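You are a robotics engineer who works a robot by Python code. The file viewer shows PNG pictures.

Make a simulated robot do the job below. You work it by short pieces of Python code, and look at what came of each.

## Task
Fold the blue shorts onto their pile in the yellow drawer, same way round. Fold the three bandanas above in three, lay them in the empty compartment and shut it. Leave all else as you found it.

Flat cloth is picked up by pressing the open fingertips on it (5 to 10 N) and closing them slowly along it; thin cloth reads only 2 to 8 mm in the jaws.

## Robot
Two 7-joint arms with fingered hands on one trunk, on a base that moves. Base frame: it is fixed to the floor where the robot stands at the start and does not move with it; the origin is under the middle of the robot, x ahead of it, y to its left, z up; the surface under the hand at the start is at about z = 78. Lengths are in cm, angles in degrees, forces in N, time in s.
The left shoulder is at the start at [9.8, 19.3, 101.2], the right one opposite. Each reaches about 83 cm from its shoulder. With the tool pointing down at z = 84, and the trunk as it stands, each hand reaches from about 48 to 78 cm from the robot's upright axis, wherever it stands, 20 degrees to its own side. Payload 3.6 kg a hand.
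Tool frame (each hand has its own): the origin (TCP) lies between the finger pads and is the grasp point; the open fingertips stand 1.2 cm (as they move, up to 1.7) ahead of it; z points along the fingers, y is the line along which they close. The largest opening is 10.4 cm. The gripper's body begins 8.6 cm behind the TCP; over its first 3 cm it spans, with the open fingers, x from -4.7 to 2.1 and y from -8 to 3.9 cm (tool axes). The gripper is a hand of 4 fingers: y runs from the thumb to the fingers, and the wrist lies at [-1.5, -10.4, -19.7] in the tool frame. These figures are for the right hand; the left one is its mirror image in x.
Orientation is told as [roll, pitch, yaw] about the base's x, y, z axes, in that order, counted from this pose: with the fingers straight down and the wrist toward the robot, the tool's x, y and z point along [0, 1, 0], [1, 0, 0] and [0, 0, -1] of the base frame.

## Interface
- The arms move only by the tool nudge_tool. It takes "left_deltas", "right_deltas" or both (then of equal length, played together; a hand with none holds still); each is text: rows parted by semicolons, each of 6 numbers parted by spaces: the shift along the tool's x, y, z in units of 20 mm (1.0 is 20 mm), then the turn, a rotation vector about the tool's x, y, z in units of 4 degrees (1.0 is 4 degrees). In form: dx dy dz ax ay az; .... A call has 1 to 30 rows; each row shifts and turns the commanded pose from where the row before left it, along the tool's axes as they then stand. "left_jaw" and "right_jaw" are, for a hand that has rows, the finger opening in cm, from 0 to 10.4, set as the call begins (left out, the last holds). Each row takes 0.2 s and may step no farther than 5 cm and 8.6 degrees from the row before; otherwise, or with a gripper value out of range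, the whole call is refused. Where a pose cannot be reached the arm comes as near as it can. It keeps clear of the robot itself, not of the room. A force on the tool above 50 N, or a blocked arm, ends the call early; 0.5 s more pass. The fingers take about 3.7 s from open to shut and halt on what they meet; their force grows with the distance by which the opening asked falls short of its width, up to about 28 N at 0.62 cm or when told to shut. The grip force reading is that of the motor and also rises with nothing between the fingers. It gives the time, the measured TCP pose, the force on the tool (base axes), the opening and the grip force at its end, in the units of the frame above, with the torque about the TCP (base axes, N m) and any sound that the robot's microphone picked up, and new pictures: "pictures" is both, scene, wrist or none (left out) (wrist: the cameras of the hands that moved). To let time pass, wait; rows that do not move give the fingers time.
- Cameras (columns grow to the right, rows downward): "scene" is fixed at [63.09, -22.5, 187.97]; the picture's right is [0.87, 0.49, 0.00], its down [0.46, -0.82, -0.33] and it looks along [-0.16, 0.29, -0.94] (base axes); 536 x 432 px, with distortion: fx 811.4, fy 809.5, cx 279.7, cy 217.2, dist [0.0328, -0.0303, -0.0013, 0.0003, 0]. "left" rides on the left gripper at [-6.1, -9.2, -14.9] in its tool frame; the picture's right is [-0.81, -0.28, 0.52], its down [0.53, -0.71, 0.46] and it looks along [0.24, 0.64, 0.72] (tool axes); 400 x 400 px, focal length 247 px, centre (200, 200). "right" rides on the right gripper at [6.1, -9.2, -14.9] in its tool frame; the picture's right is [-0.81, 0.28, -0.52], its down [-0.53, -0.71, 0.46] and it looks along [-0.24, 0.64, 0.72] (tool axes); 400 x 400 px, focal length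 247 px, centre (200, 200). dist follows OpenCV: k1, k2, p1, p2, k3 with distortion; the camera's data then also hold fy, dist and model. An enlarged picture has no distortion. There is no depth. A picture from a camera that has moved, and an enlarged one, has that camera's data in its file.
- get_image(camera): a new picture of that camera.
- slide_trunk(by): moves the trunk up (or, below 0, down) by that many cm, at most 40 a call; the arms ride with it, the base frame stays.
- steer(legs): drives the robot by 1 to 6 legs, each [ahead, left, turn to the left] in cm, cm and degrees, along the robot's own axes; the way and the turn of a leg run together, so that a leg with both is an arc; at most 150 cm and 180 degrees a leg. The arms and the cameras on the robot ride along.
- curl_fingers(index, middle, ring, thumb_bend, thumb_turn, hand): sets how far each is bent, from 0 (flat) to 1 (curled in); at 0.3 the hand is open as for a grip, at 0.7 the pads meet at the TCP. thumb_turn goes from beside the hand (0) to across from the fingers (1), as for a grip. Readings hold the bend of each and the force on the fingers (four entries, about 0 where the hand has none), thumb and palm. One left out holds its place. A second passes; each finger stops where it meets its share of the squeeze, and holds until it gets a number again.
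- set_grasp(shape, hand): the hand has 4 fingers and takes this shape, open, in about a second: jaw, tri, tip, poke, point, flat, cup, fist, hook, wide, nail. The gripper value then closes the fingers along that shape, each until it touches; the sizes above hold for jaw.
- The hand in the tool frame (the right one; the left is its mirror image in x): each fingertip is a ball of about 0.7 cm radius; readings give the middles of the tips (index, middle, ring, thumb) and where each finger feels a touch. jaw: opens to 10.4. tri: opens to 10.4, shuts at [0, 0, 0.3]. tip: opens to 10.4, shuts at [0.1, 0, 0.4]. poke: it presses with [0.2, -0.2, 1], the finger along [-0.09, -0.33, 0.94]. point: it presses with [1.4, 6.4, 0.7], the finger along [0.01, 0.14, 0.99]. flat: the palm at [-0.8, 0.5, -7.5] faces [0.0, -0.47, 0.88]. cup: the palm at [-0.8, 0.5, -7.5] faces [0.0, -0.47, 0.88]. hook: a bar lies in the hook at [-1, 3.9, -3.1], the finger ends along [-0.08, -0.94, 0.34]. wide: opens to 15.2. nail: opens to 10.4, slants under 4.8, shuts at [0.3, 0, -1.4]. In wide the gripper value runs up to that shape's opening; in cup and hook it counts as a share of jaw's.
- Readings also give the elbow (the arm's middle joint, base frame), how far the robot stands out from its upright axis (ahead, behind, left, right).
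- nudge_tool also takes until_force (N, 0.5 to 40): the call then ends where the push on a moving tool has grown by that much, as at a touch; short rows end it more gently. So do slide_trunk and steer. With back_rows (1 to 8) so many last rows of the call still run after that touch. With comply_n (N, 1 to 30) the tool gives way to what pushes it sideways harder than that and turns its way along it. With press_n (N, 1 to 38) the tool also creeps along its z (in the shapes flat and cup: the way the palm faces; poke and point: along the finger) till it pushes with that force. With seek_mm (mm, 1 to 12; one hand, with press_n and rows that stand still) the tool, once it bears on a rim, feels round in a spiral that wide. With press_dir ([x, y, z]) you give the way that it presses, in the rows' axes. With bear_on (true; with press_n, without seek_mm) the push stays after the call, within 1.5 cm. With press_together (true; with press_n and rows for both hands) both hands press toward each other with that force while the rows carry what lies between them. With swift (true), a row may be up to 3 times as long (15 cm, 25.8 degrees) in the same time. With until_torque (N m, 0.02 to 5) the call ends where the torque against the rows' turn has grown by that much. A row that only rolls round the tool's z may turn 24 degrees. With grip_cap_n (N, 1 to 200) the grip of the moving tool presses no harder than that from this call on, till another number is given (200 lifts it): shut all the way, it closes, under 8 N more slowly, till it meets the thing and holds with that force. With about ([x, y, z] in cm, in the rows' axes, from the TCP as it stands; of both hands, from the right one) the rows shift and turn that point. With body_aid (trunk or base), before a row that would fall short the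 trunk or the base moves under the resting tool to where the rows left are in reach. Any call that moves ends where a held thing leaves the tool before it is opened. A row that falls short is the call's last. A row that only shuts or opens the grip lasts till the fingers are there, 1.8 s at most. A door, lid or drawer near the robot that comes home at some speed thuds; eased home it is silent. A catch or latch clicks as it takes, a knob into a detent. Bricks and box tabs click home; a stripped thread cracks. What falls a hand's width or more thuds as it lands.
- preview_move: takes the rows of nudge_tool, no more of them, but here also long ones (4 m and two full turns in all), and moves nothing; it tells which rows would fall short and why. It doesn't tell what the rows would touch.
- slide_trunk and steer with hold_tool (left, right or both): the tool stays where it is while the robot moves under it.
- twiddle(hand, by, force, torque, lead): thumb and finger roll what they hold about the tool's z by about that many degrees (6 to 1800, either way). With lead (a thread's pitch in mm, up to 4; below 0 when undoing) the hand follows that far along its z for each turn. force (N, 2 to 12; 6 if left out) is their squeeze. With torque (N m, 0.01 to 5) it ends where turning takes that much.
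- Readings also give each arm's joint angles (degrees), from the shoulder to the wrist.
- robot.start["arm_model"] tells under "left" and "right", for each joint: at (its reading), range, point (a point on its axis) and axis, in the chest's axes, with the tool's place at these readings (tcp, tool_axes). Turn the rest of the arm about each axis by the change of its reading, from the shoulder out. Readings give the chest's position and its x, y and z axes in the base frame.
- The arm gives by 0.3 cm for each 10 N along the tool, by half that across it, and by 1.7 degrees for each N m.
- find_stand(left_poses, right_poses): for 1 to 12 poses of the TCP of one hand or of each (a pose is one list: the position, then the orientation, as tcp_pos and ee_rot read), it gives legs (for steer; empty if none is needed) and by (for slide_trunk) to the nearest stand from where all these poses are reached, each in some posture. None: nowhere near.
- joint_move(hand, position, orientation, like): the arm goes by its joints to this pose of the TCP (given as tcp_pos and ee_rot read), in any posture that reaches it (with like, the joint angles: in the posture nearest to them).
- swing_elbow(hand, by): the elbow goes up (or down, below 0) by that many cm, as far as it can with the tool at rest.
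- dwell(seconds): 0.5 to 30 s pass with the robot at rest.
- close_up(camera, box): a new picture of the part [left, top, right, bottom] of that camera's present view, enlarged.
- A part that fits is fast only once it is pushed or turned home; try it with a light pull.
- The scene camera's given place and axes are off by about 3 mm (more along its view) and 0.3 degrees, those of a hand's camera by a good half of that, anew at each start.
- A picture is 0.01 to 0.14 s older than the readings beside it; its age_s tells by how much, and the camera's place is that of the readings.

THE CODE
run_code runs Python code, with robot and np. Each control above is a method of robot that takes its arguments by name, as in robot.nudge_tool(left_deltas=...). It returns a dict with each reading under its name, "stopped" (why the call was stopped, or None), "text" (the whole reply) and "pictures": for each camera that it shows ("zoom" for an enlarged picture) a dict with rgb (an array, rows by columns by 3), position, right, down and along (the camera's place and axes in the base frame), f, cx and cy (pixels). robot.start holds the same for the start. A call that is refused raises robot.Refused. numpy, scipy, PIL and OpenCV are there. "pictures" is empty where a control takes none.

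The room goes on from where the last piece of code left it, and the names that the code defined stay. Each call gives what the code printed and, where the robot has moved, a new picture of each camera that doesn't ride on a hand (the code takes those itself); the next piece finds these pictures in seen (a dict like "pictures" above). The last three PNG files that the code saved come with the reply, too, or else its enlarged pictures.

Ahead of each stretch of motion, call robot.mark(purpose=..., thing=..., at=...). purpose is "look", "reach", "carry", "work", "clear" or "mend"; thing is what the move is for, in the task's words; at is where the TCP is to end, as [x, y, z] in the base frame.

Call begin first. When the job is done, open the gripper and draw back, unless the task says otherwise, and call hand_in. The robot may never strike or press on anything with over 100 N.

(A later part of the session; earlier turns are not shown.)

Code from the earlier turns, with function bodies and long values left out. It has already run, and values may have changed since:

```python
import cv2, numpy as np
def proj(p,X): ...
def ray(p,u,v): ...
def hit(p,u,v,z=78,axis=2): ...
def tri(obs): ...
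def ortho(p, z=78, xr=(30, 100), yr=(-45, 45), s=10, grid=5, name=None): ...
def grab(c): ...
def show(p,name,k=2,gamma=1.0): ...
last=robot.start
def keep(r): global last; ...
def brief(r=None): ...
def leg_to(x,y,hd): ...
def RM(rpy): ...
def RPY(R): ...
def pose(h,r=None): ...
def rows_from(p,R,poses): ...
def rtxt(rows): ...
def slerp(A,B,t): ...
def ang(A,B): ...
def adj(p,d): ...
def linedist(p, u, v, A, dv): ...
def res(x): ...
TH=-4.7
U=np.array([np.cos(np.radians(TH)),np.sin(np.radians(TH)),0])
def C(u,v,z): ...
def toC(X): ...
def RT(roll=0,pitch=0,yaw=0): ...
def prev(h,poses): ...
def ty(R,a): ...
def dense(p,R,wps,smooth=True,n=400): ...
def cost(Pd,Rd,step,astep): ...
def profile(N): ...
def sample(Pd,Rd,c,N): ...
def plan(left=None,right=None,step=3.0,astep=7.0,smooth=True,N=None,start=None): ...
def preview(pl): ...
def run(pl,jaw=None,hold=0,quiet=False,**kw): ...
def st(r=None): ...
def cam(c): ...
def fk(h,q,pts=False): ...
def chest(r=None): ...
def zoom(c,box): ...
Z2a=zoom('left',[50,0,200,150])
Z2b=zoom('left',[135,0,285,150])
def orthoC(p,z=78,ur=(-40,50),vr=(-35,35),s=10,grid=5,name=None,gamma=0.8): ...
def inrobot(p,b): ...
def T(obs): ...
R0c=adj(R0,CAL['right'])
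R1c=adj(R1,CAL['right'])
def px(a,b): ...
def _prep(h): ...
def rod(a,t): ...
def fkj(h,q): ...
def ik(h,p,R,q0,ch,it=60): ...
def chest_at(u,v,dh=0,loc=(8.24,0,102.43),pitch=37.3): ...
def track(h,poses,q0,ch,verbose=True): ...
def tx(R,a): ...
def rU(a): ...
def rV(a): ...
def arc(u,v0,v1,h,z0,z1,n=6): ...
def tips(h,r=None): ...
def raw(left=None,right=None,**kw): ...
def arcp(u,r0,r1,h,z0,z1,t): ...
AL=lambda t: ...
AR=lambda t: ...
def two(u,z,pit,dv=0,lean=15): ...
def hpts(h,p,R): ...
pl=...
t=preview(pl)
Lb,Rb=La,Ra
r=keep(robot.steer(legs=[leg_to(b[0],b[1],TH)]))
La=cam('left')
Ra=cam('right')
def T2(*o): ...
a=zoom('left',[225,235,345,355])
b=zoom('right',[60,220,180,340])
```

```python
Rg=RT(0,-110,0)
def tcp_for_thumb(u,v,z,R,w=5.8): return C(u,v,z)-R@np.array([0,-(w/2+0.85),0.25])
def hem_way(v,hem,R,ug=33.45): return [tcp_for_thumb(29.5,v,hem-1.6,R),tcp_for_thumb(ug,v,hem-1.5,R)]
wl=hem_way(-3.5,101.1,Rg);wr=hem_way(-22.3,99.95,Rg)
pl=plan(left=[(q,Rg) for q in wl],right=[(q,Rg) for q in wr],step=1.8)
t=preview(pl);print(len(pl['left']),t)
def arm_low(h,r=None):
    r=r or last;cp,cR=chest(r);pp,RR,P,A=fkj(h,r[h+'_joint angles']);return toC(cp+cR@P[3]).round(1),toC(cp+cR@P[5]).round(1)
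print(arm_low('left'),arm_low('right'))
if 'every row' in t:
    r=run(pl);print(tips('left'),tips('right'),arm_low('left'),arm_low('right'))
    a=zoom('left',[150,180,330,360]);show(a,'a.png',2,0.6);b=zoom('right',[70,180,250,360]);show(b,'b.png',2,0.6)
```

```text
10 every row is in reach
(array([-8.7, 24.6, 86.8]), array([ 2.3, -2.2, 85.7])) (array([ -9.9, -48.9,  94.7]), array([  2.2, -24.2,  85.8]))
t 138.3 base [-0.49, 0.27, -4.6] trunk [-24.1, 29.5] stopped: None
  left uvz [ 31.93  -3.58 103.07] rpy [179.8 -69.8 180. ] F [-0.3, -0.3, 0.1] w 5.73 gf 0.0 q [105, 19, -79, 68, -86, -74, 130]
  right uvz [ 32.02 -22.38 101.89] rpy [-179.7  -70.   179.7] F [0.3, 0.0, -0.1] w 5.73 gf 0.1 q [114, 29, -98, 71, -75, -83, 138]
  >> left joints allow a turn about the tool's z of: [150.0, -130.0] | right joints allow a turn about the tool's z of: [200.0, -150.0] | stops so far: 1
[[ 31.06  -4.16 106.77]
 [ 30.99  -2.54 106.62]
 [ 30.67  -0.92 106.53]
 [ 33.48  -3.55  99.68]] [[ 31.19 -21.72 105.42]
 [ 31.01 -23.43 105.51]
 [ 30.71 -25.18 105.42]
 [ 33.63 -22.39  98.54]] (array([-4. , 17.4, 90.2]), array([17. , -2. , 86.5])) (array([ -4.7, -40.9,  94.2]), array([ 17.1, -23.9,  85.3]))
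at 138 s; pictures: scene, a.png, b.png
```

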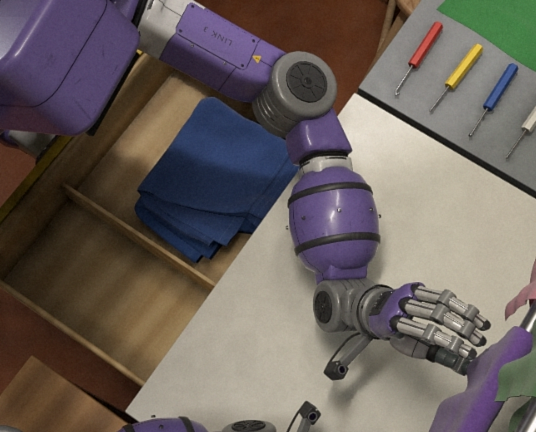

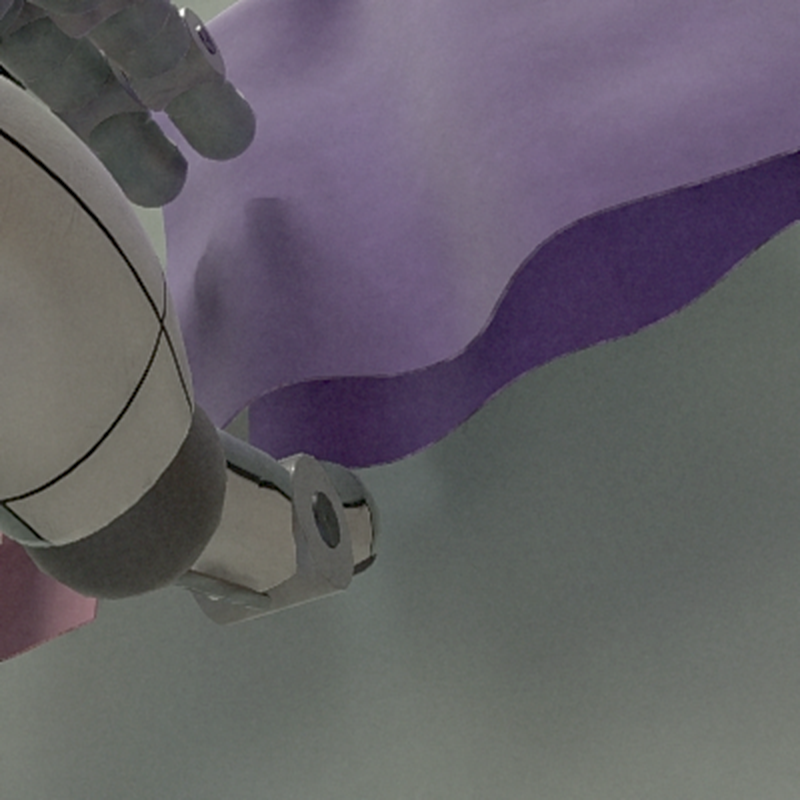

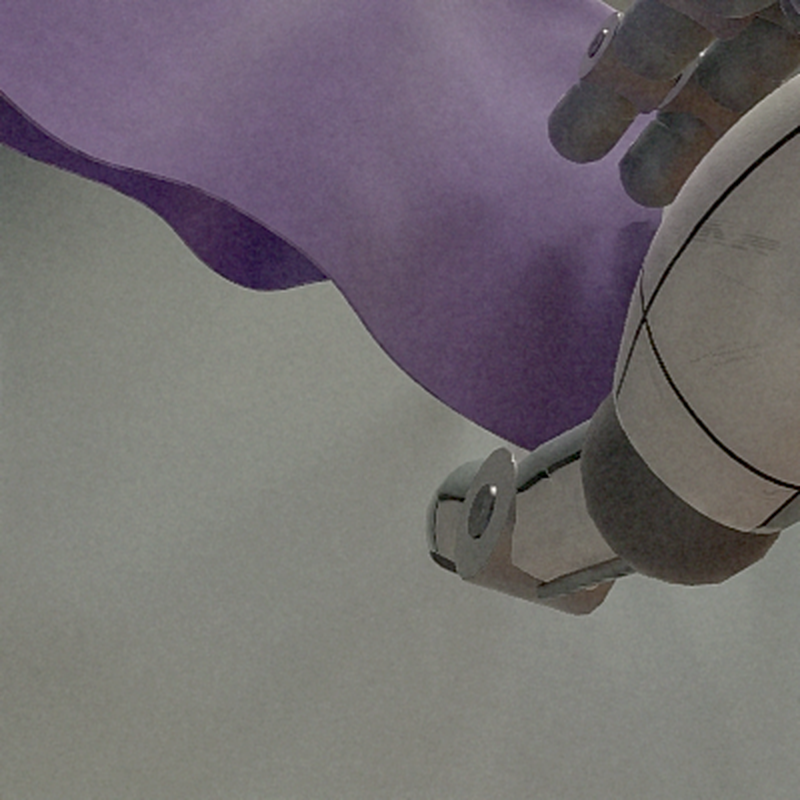

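```python
print('L front',[toC(hit(a,x_/2,y_/2,101.1)).round(1).tolist() for x_,y_ in [(225,428),(270,388),(320,376),(400,374)]],'back',[toC(hit(a,x_/2,y_/2,101.8)).round(1).tolist() for x_,y_ in [(360,468),(430,445)]])
print('R front',[toC(hit(b,x_/2,y_/2,100.05)).round(1).tolist() for x_,y_ in [(530,449),(470,420),(400,368)]])
def hem_up(v,hem,R,ug): return [tcp_for_thumb(ug,v,hem+1.2,R),tcp_for_thumb(ug+0.6,v,hem+2.6,R)]
wl=hem_up(-3.5,101.1,Rg,33.3);wr=hem_up(-22.3,99.95,Rg,33.7)
pl=plan(left=[(q,Rg) for q in wl],right=[(q,Rg) for q in wr],step=0.9)
r=run(pl)
a=zoom('left',[150,180,330,360]);show(a,'a.png',2,0.6);b=zoom('right',[70,180,250,360]);show(b,'b.png',2,0.6)
```

```text
L front [[32.4, -2.8, 101.1], [32.1, -3.8, 101.1], [32.4, -4.6, 101.1], [33.1, -5.5, 101.1]] back [[35.3, -3.6, 101.8], [35.6, -4.8, 101.8]]
R front [[33.5, -22.9, 100.0], [33.6, -21.8, 100.0], [33.4, -20.3, 100.0]]
t 140.0 base [-0.49, 0.27, -4.6] trunk [-24.1, 29.5] stopped: None
  left uvz [ 32.44  -3.47 107.05] rpy [-179.9  -70.1 -180. ] F [0.0, -0.2, -0.1] w 5.73 gf 0.1 q [108, 20, -77, 70, -83, -69, 126]
  right uvz [ 32.74 -22.29 105.96] rpy [-179.7  -70.   179.7] F [0.2, 0.1, 0.2] w 5.73 gf 0.0 q [118, 29, -97, 73, -72, -79, 136]
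  >> left joints allow a turn about the tool's z of: [310.0, -140.0] | right joints allow a turn about the tool's z of: [190.0, -120.0] | stops so far: 1
at 140 s; pictures: scene, a.png, b.png
```

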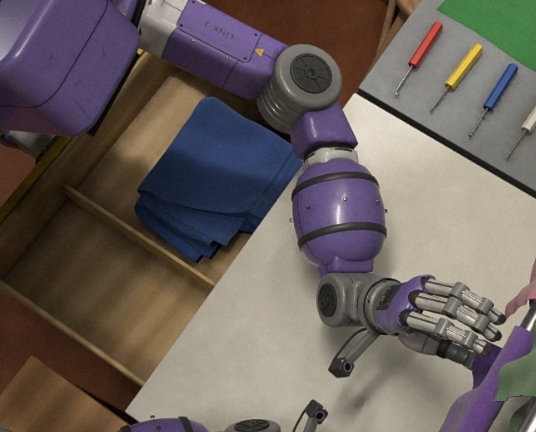

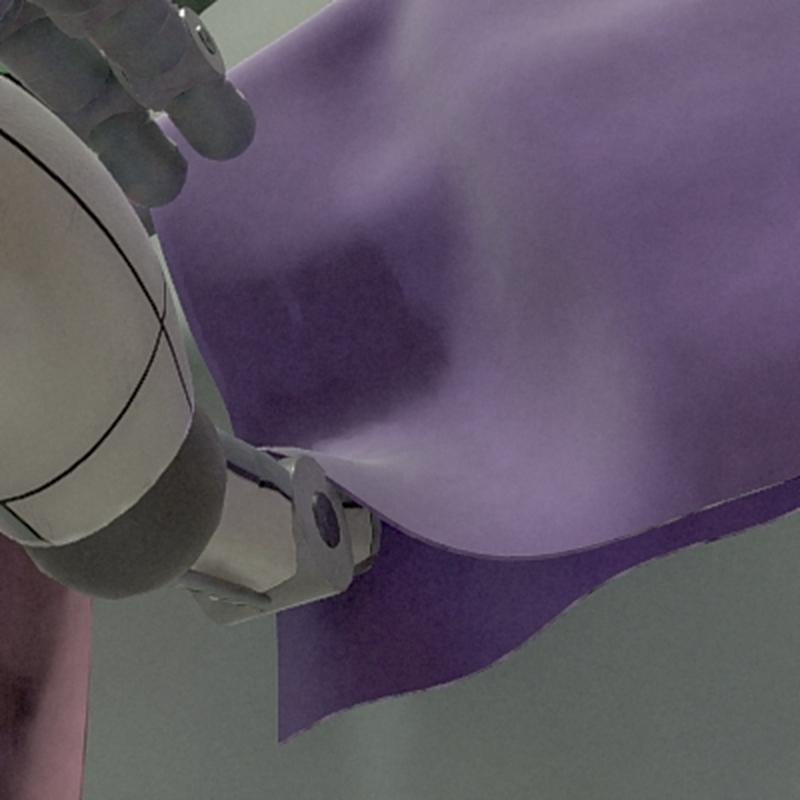

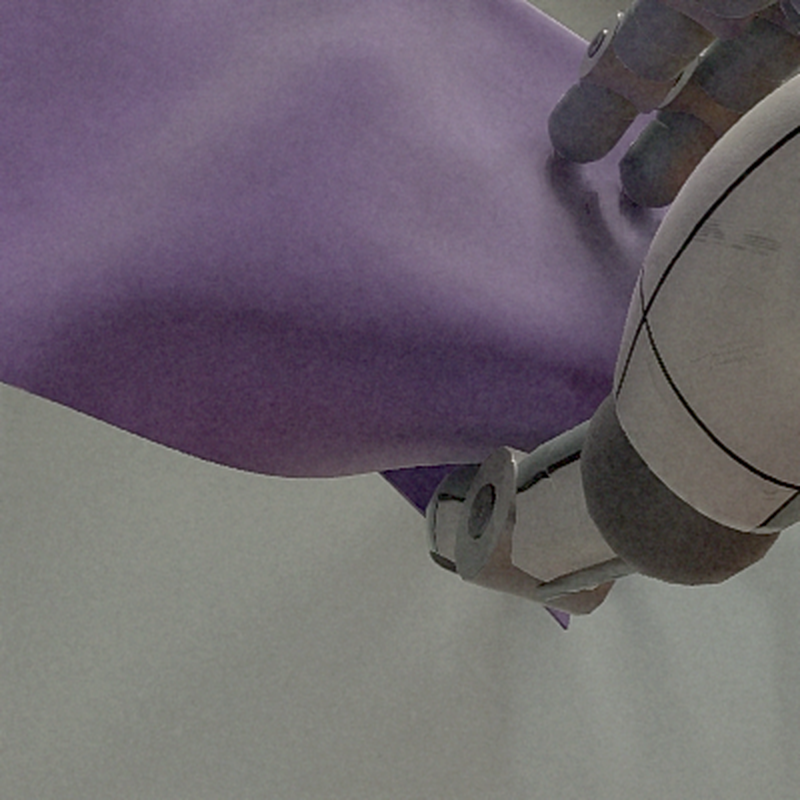

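```python
def hitU(p,x_,y_,u):
    d=ray(p,x_,y_);t=((C(u,0,0)-p['position'])@U)/(d@U);return toC(p['position']+t*d).round(1)
for u in (34.5,35.2,36): print(u,hitU(b,570/2,628/2,u),hitU(b,400/2,490/2,u))
p,R=pose('right')
print('pad px',[(proj(b,p+R@np.array(q))[0]*2).round() for q in ([0,-3.75,0.25],[0,-3.05,0.25],[0,-3.5,-0.8],[0,-3.9,-1.8])])
p,R=pose('left')
print('pad px',[(proj(a,p+R@np.array(q))[0]*2).round() for q in ([0,-3.75,0.25],[0,-3.05,0.25],[0,-3.5,-0.8],[0,-3.9,-1.8])])
La=cam('left');Ra=cam('right');show(La,'a.png',2,0.6);show(Ra,'b.png',2,0.6)
```

```text
34.5 [ 34.5 -24.  101.7] [ 34.5 -20.9 102.5]
35.2 [ 35.2 -24.4 102.2] [ 35.2 -21.2 103. ]
36 [ 36.  -24.9 102.9] [ 36.  -21.5 103.7]
pad px [array([491., 521.]), array([506., 476.]), array([530., 491.]), array([558., 506.])]
pad px [array([317., 523.]), array([301., 478.]), array([277., 493.]), array([250., 508.])]
at 140 s; pictures: a.png, b.png
```

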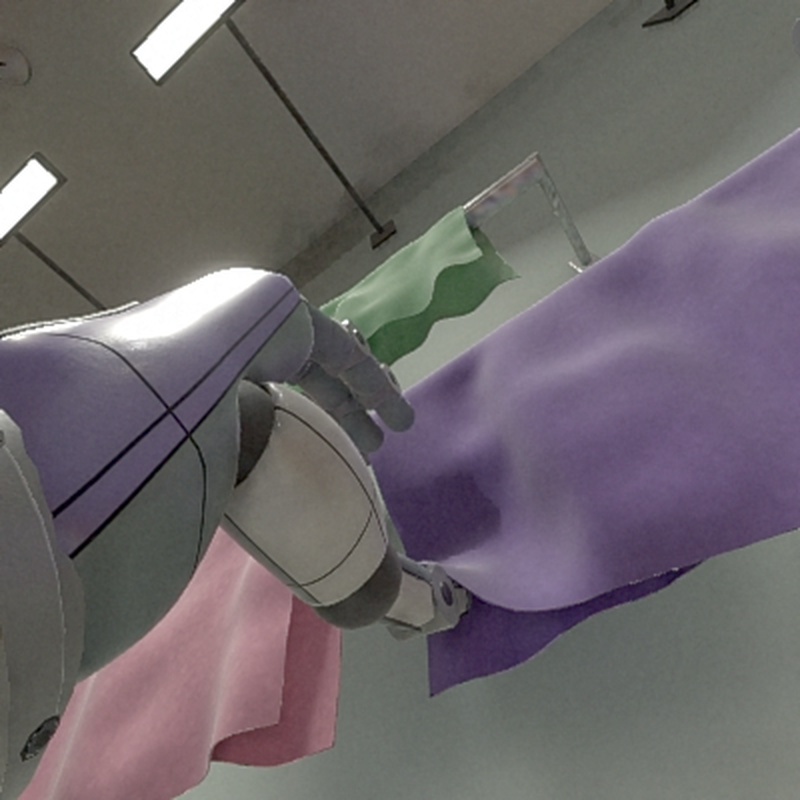

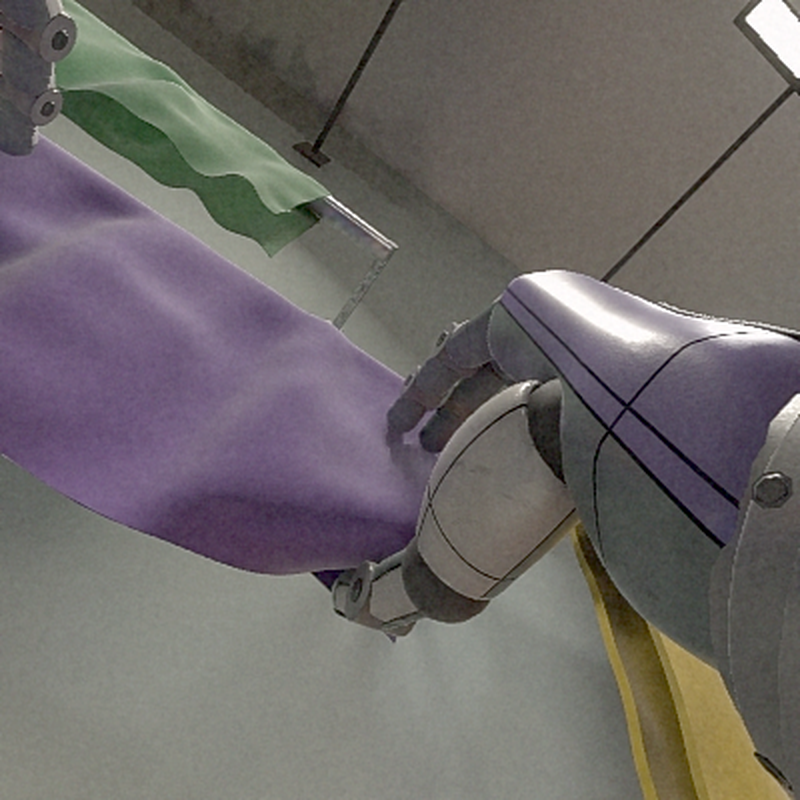

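```python
robot.mark(purpose='mend',thing='purple bandana',at=C(32.5,-22.3,106).round(1).tolist())
wr=[tcp_for_thumb(u,-22.4,z,Rg) for u,z in [(34.1,101),(34.2,99.0),(35.1,98.9),(35.1,100.8),(34.4,102.3)]]
r=run(plan(right=[(q,Rg) for q in wr],step=0.9));print(arm_low('right'))
b=zoom('right',[70,180,250,360]);show(b,'b.png',2,0.6)
```

```text
t 142.8 base [-0.49, 0.27, -4.6] trunk [-24.1, 29.5] stopped: None
  left uvz [ 32.44  -3.51 107.04] rpy [-179.9  -70.1 -180. ] F [0.0, -0.2, -0.1] w 5.73 gf 0.1 q [107, 19, -77, 70, -84, -70, 126]
  right uvz [ 32.87 -22.36 105.7 ] rpy [-179.7  -70.1  179.7] F [0.6, -0.3, 0.1] w 5.73 gf 0.0 q [118, 29, -97, 72, -72, -79, 137]
  >> right joints allow a turn about the tool's z of: [190.0, -120.0] | stops so far: 1
(array([ -4.3, -41. ,  96.3]), array([ 17.9, -23.9,  89.1]))
at 143 s; pictures: scene, b.png
```

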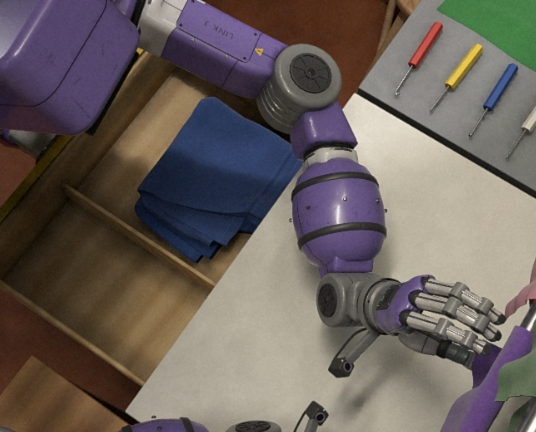

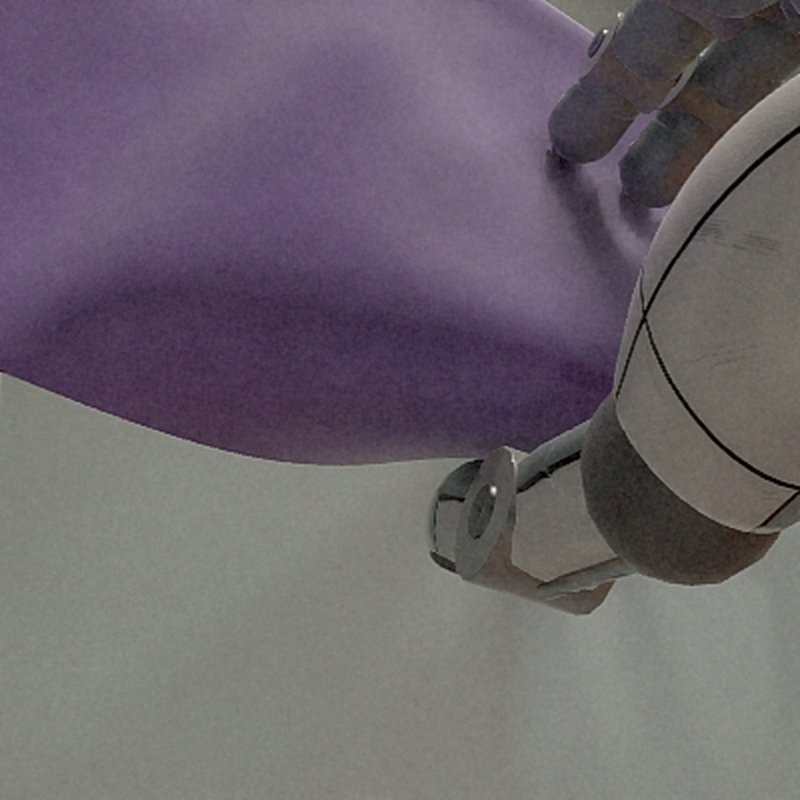

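```python
Rg2=RT(0,-118,0)
wr=[(tcp_for_thumb(33.9,-22.5,100.6,RT(0,-114,0),7.6),RT(0,-114,0)),(tcp_for_thumb(34.0,-22.6,98.7,Rg2,9.5),Rg2)]
pl=plan(right=wr,N=7);t=preview(pl);print(t)
r=run(pl,jaw={'right':9.5},hold=1);print(arm_low('right'),tips('right'))
b=zoom('right',[60,200,240,380]);show(b,'b.png',2,0.6);Ra=cam('right');show(Ra,'a.png',2,0.6)
```

```text
every row is in reach
t 144.7 base [-0.49, 0.27, -4.6] trunk [-24.1, 29.5] stopped: None
  left uvz [ 32.44  -3.5  107.05] rpy [-179.9  -70.1 -180. ] F [-0.1, -0.3, 0.0] w 5.73 gf 0.0 q [107, 19, -77, 70, -84, -70, 126]
  right uvz [ 31.16 -22.6  103.52] rpy [ 179.5  -61.8 -179.4] F [0.6, 0.1, -0.1] w 9.44 gf 0.1 q [113, 26, -98, 64, -80, -88, 142]
  >> right joints allow a turn about the tool's z of: [60.0, -320.0] | stops so far: 1
(array([ -4.1, -39.4,  94.1]), array([ 18.7, -24.1,  85. ])) [[ 28.98 -22.1  108.48]
 [ 28.97 -23.74 108.56]
 [ 28.76 -25.41 108.27]
 [ 34.09 -22.6   98.74]]
at 145 s; pictures: scene, b.png, a.png
```

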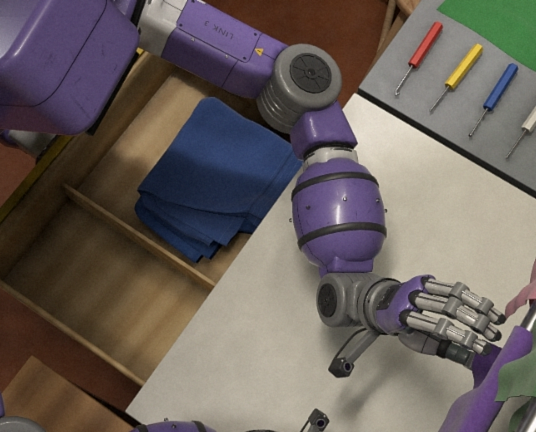

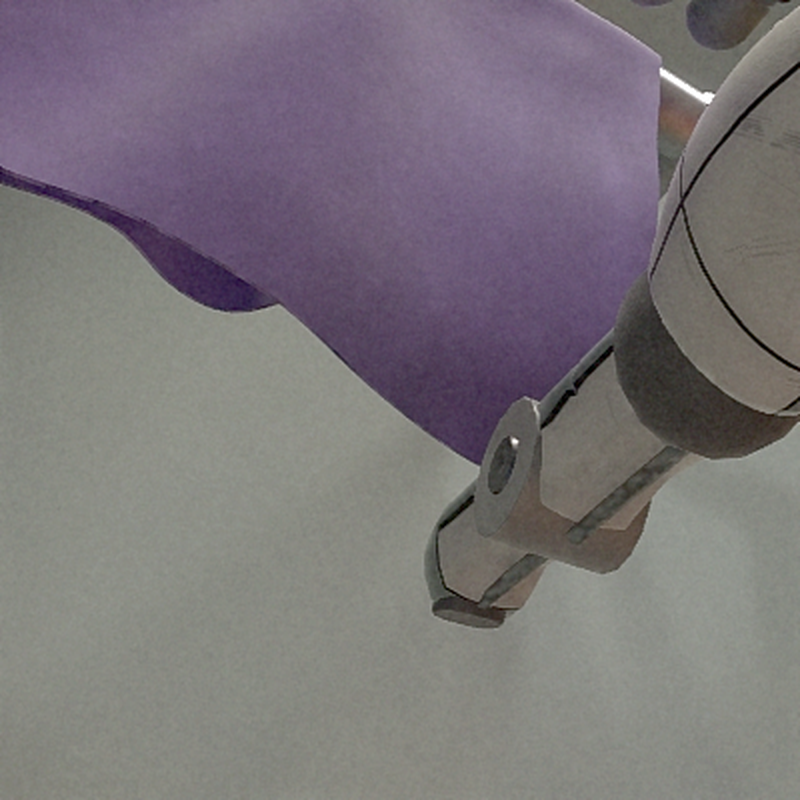

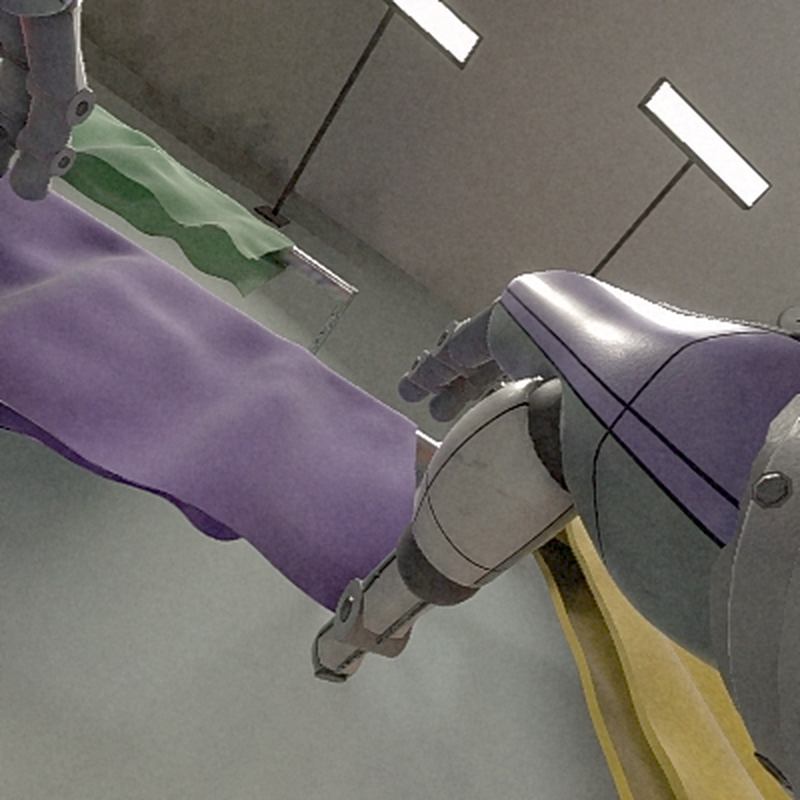

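```python
hs=[toC(hit(b,x_/2,y_/2,100.0)).round(1).tolist() for x_,y_ in [(478,460),(420,422),(360,372)]];print(hs)
ug=min(hs[0][0]+1.5,35.3)
wr=[(tcp_for_thumb(u,-22.6,z,Rg2,9.5),Rg2) for u,z in [(ug,98.7),(ug,100.9),(34.3,102.2)]]
r=run(plan(right=wr,step=0.9));print(tips('right'))
b=zoom('right',[60,200,240,380]);show(b,'b.png',2,0.6)
```

```text
[[33.8, -22.1, 100.0], [33.7, -21.0, 100.0], [33.4, -19.8, 100.0]]
t 146.8 base [-0.49, 0.27, -4.6] trunk [-24.1, 29.5] stopped: None
  left uvz [ 32.44  -3.5  107.05] rpy [-179.9  -70.1 -180. ] F [0.0, 0.0, 0.0] w 5.73 gf 0.2 q [107, 19, -77, 70, -84, -70, 126]
  right uvz [ 31.47 -22.58 107.07] rpy [ 179.6  -61.9 -179.6] F [0.8, -0.2, 0.2] w 9.44 gf 0.0 q [118, 27, -98, 67, -77, -86, 141]
  >> right joints allow a turn about the tool's z of: [200.0, -130.0] | stops so far: 1
[[ 29.3  -22.07 112.04]
 [ 29.28 -23.71 112.11]
 [ 29.07 -25.38 111.82]
 [ 34.39 -22.58 102.28]]
at 147 s; pictures: scene, b.png
```

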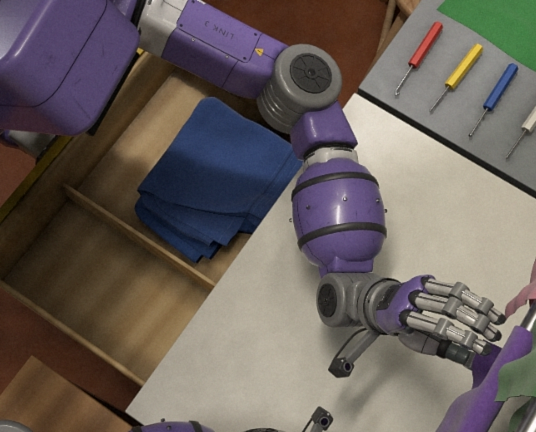

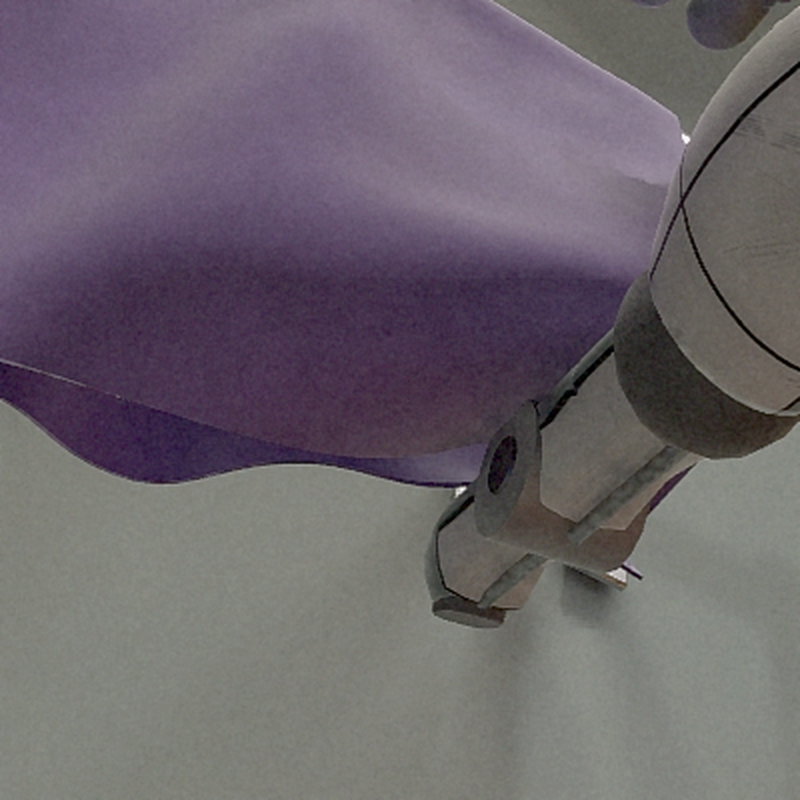

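```python
robot.mark(purpose='reach',thing='purple bandana',at=C(32,-3.5,104).round(1).tolist())
r=run(plan(left=[(tcp_for_thumb(32.9,-3.5,103.7,Rg),Rg)],right=[(tcp_for_thumb(32.3,-22.6,102.4,Rg2,9.5),Rg2)],N=3))
a=zoom('left',[150,180,330,360]);show(a,'a.png',2,0.6);b=zoom('right',[60,200,240,380]);show(b,'b.png',2,0.6)
p,R=pose('right');print('pad px',[(proj(b,p+R@np.array(q))[0]*2).round() for q in ([0,-5.55,0.25],[0,-4.85,0.25],[0,-4.9,-0.8],[0,-5,-1.8])])
```

```text
t 147.7 base [-0.49, 0.27, -4.6] trunk [-24.1, 29.5] stopped: None
  left uvz [ 31.38  -3.5  107.22] rpy [-179.9  -70.1 -179.9] F [-0.1, -0.4, 0.1] w 5.73 gf 0.1 q [107, 21, -76, 74, -83, -70, 124]
  right uvz [ 29.46 -22.66 107.2 ] rpy [-179.9  -62.3  179.9] F [0.7, -0.1, 0.2] w 9.44 gf 0.1 q [117, 31, -98, 75, -77, -86, 136]
  >> left joints allow a turn about the tool's z of: [310.0, -140.0] | right joints allow a turn about the tool's z of: [200.0, -130.0] | stops so far: 1
pad px [array([491., 561.]), array([508., 509.]), array([542., 503.]), array([576., 501.])]
at 148 s; pictures: scene, a.png, b.png
```

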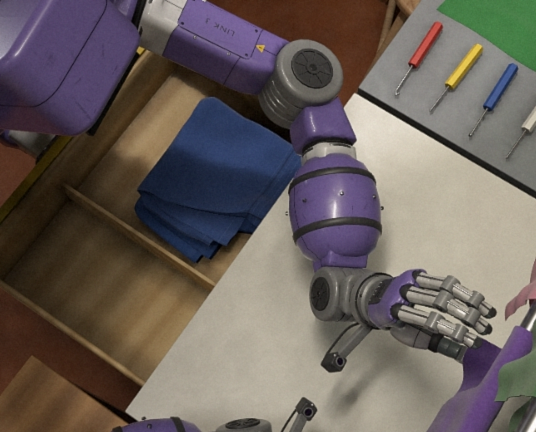

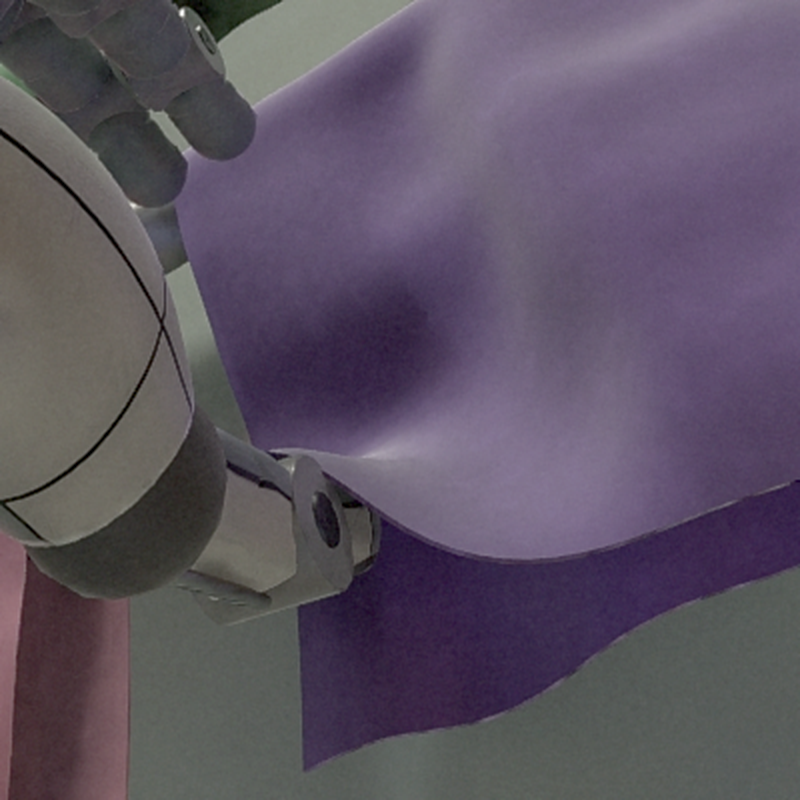

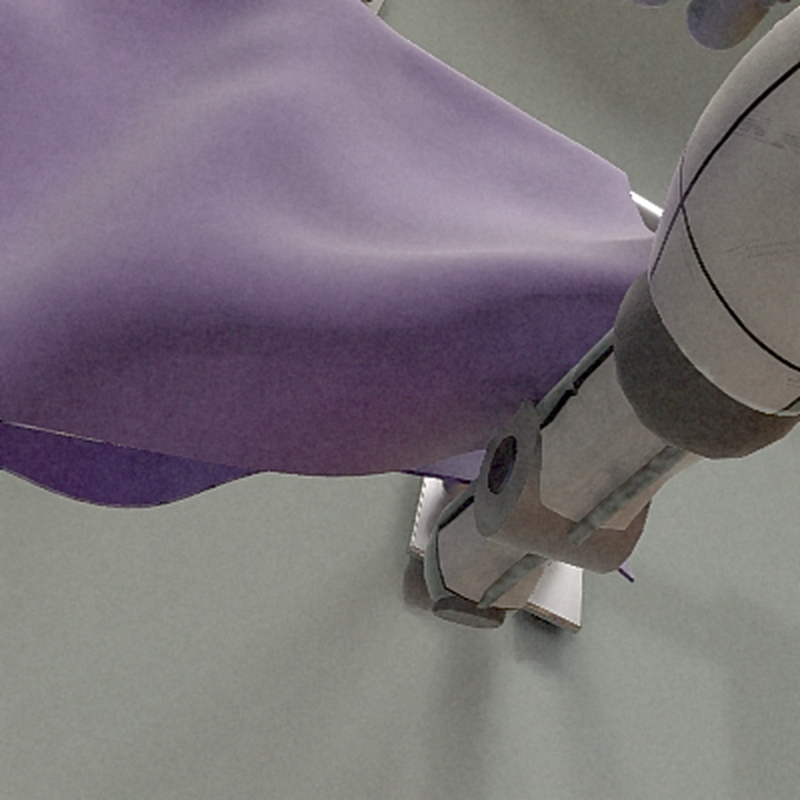

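```python
r=run(plan(right=[(tcp_for_thumb(32.0,-22.6,100.6,Rg2,9.5),Rg2)],N=3),hold=1)
b=zoom('right',[60,200,240,380]);show(b,'b.png',2,0.6)
```

```text
t 148.7 base [-0.49, 0.27, -4.6] trunk [-24.1, 29.5] stopped: None
  left uvz [ 31.4  -3.5 107.2] rpy [-179.9  -70.1 -180. ] F [0.1, -0.3, -0.1] w 5.73 gf 0.0 q [107, 21, -76, 74, -83, -70, 124]
  right uvz [ 29.19 -22.55 105.41] rpy [-179.8  -62.3  179.8] F [0.5, 0.0, 0.1] w 9.44 gf 0.1 q [116, 30, -98, 74, -79, -88, 137]
  >> right joints allow a turn about the tool's z of: [200.0, -140.0] | stops so far: 1
at 149 s; pictures: scene, b.png
```

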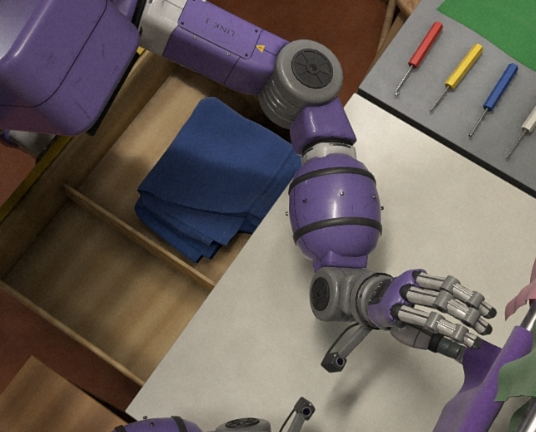

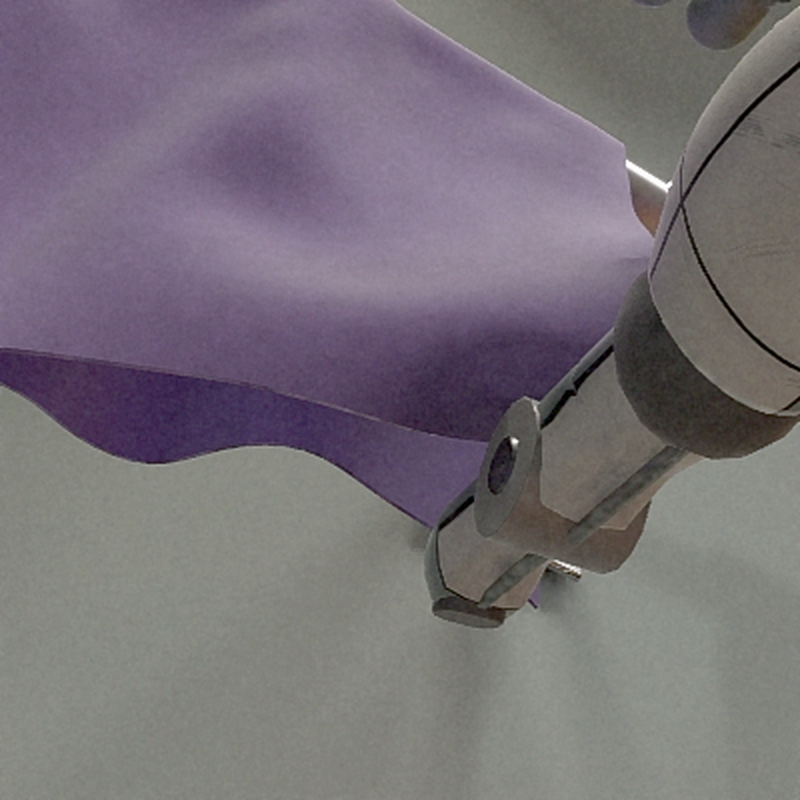

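```python
robot.mark(purpose='work',thing='purple bandana',at=C(32.4,-3.5,104.4).round(1).tolist())
lrows=[np.r_[0,-0.14,0,0,0,0]]*10+[np.zeros(6)]*8
rrows=[np.r_[0,-0.095,0,0,0,0]]*16+[np.zeros(6)]*2
r=raw(lrows,rrows,left_jaw=0,right_jaw=0)
a=zoom('left',[130,170,310,350]);show(a,'a.png',2,0.6);b=zoom('right',[90,170,270,350]);show(b,'b.png',2,0.6)
```

```text
t 153.1 base [-0.49, 0.27, -4.6] trunk [-24.1, 29.5] stopped: None
  left uvz [ 32.38  -3.52 104.57] rpy [-179.9  -70.1 -180. ] F [0.0, -0.2, 0.0] w 0.0 gf 27.7 q [105, 19, -77, 68, -86, -71, 128]
  right uvz [ 30.58 -22.55 102.76] rpy [-179.9  -62.3  179.9] F [0.3, -0.2, 0.0] w 0.0 gf 28.3 q [113, 27, -98, 66, -80, -89, 141]
at 154 s; pictures: scene, a.png, b.png
```

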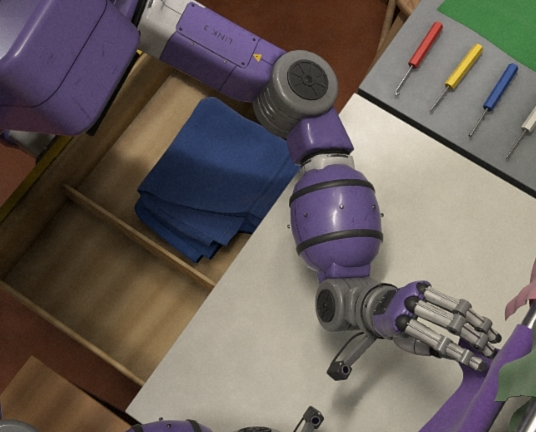

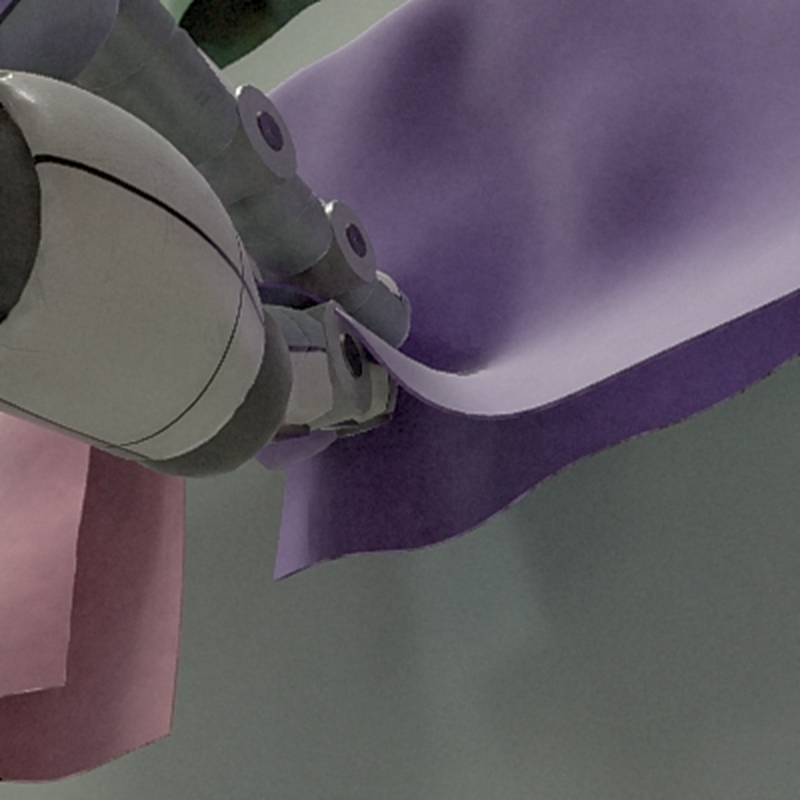

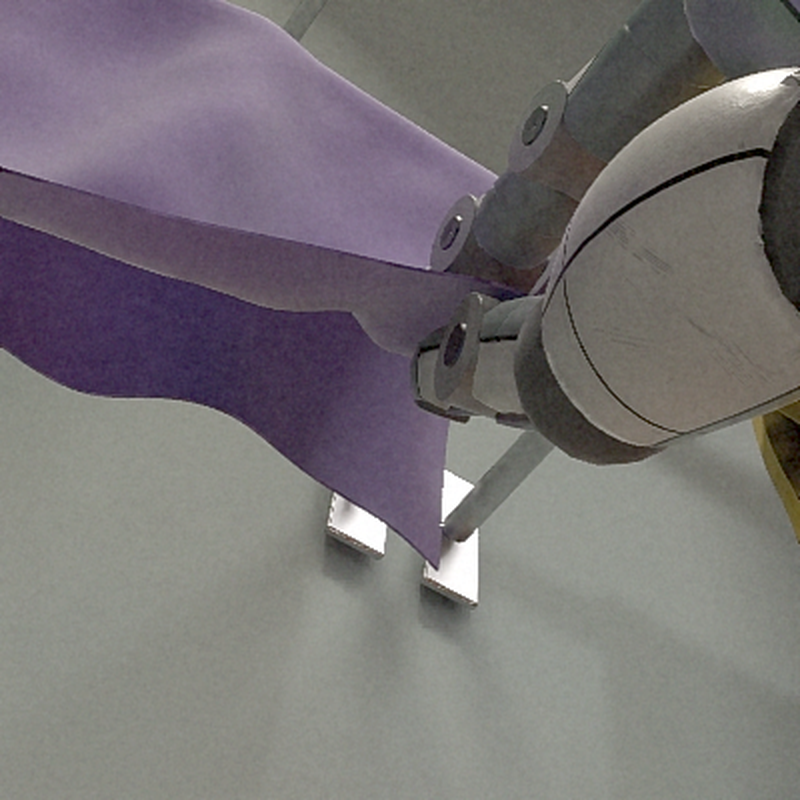

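```python
robot.mark(purpose='carry',thing='purple bandana',at=C(5,-3.5,109.5).round(1).tolist())
b_=C(-52,-9,0)
r=keep(robot.steer(legs=[leg_to(b_[0],b_[1],TH)]));st()
VL,VR=-3.3,-22.3
def both(seq,vl=None,vr=None,yw=0):
    vl=VL if vl is None else vl;vr=VR if vr is None else vr
    return dict(left=[(C(u,vl,z),RT(0,p_,-yw)) for u,z,p_ in seq],right=[(C(u,vr,z),RT(0,p_,yw)) for u,z,p_ in seq])
pl=plan(**both([(17,106,-92),(11,108.5,-66),(5,110,-45)]),step=1.8,astep=6)
t=preview(pl);print(len(pl['left']),t)
if 'every row' in t:
    r=run(pl)
    La=cam('left');Ra=cam('right');show(La,'a.png',2,0.6);show(Ra,'b.png',2,0.6);show(cam('scene'),'c.png',2,0.7)
```

```text
t 155.3 base [-9.66, -0.06, -4.6] trunk [-24.1, 29.5] stopped: None
  left uvz [ 22.73  -4.13 104.62] rpy [-179.9  -70.1  179.9] F [-0.3, 0.0, -0.1] w 0.0 gf 28.1 q [105, 19, -77, 68, -86, -71, 128]
  right uvz [ 20.91 -23.19 102.81] rpy [-179.5  -61.7  179.4] F [0.7, -0.2, 0.1] w 0.0 gf 27.8 q [113, 26, -98, 66, -80, -89, 142]
15 every row is in reach
t 159.5 base [-9.71, -0.06, -4.6] trunk [-24.1, 29.5] stopped: None
  left uvz [  5.02  -3.3  109.94] rpy [  0.1 -44.8  -0.1] F [0.0, -0.4, -0.2] w 0.0 gf 28.2 q [121, 27, -50, 127, 20, -106, 58]
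  right uvz [  5.04 -22.32 109.93] rpy [  0.1 -45.    0.3] F [0.3, -0.4, -0.1] w 0.0 gf 28.0 q [146, 51, -77, 131, 37, -86, 77]
  >> left joints allow a turn about the tool's z of: [240.0, -10.0] | right joints allow a turn about the tool's z of: [90.0, -240.0] | stops so far: 1
at 161 s; pictures: scene, a.png, b.png, c.png
```

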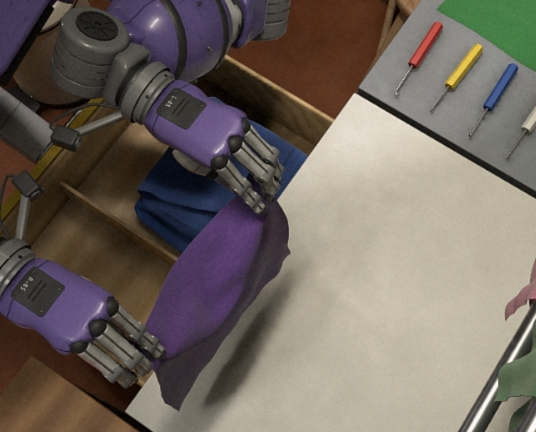

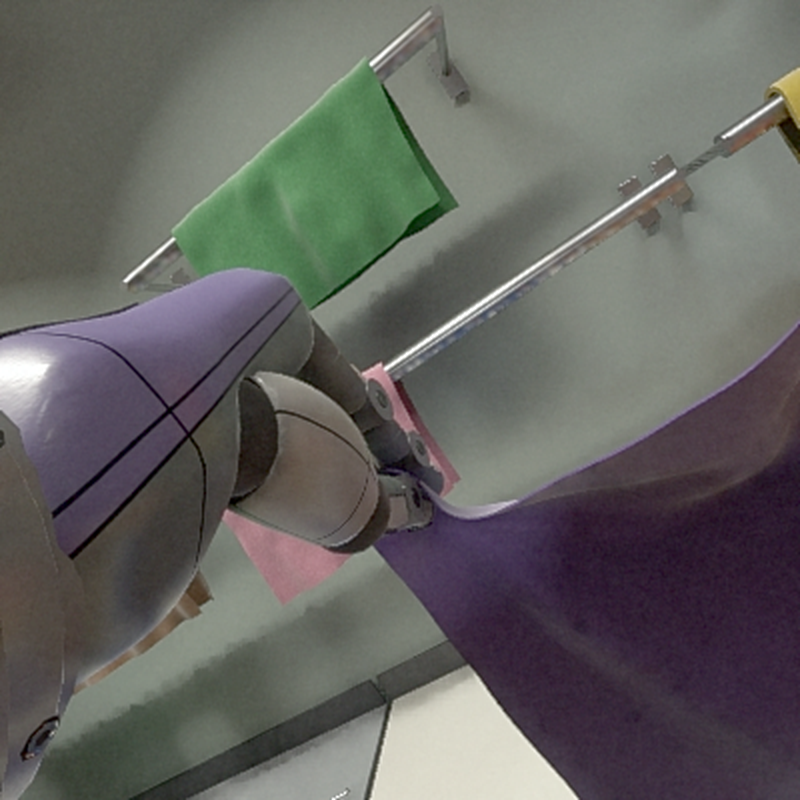

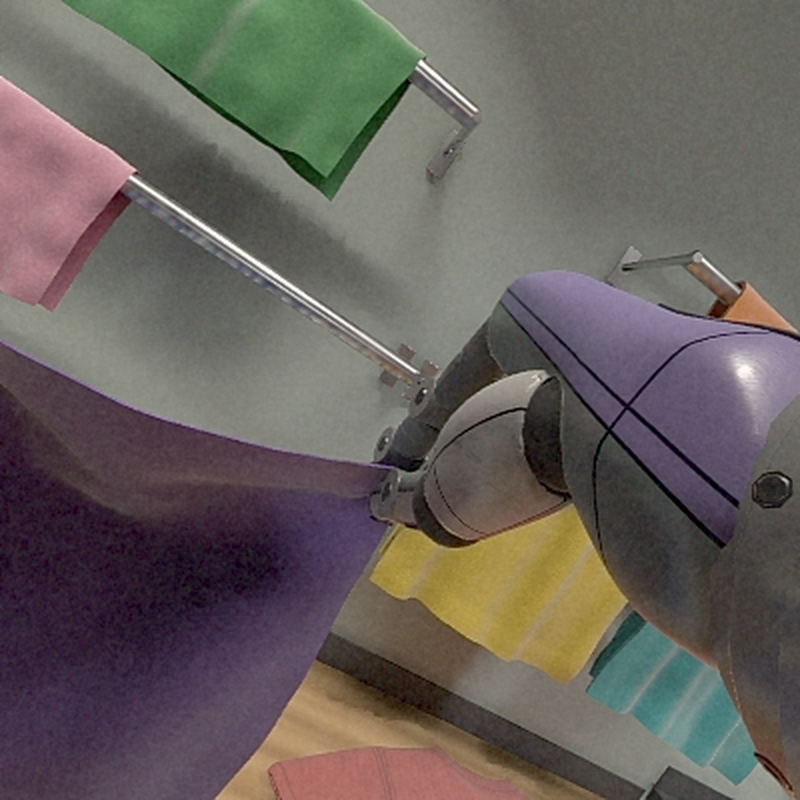

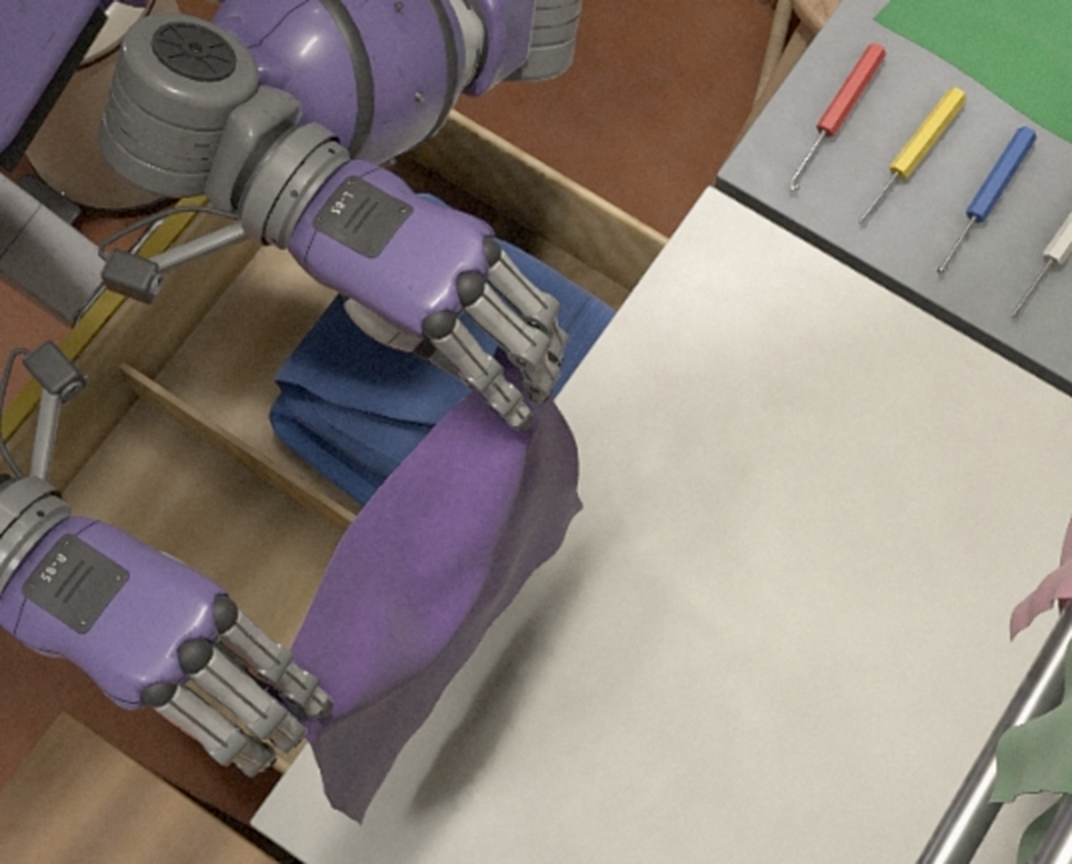

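```python
Sa=cam('scene')
for z in (80,83,86,89,92):
    A=toC(hit(Sa,360/2,822/2,z));B=toC(hit(Sa,582/2,505/2,z));print(z,A.round(1),B.round(1),np.linalg.norm(A-B).round(1))
show(zoom('scene',[110,170,330,430]),'a.png',2,0.6)
```

```text
80 [  6.4 -24.4  80. ] [ 6.3  1.5 80. ] 25.9
83 [  6.8 -24.4  83. ] [ 6.8  0.7 83. ] 25.2
86 [  7.3 -24.5  86. ] [ 7.3 -0.1 86. ] 24.4
89 [  7.8 -24.5  89. ] [ 7.7 -0.8 89. ] 23.7
92 [  8.2 -24.6  92. ] [ 8.2 -1.6 92. ] 23.0
at 162 s; pictures: a.png
```

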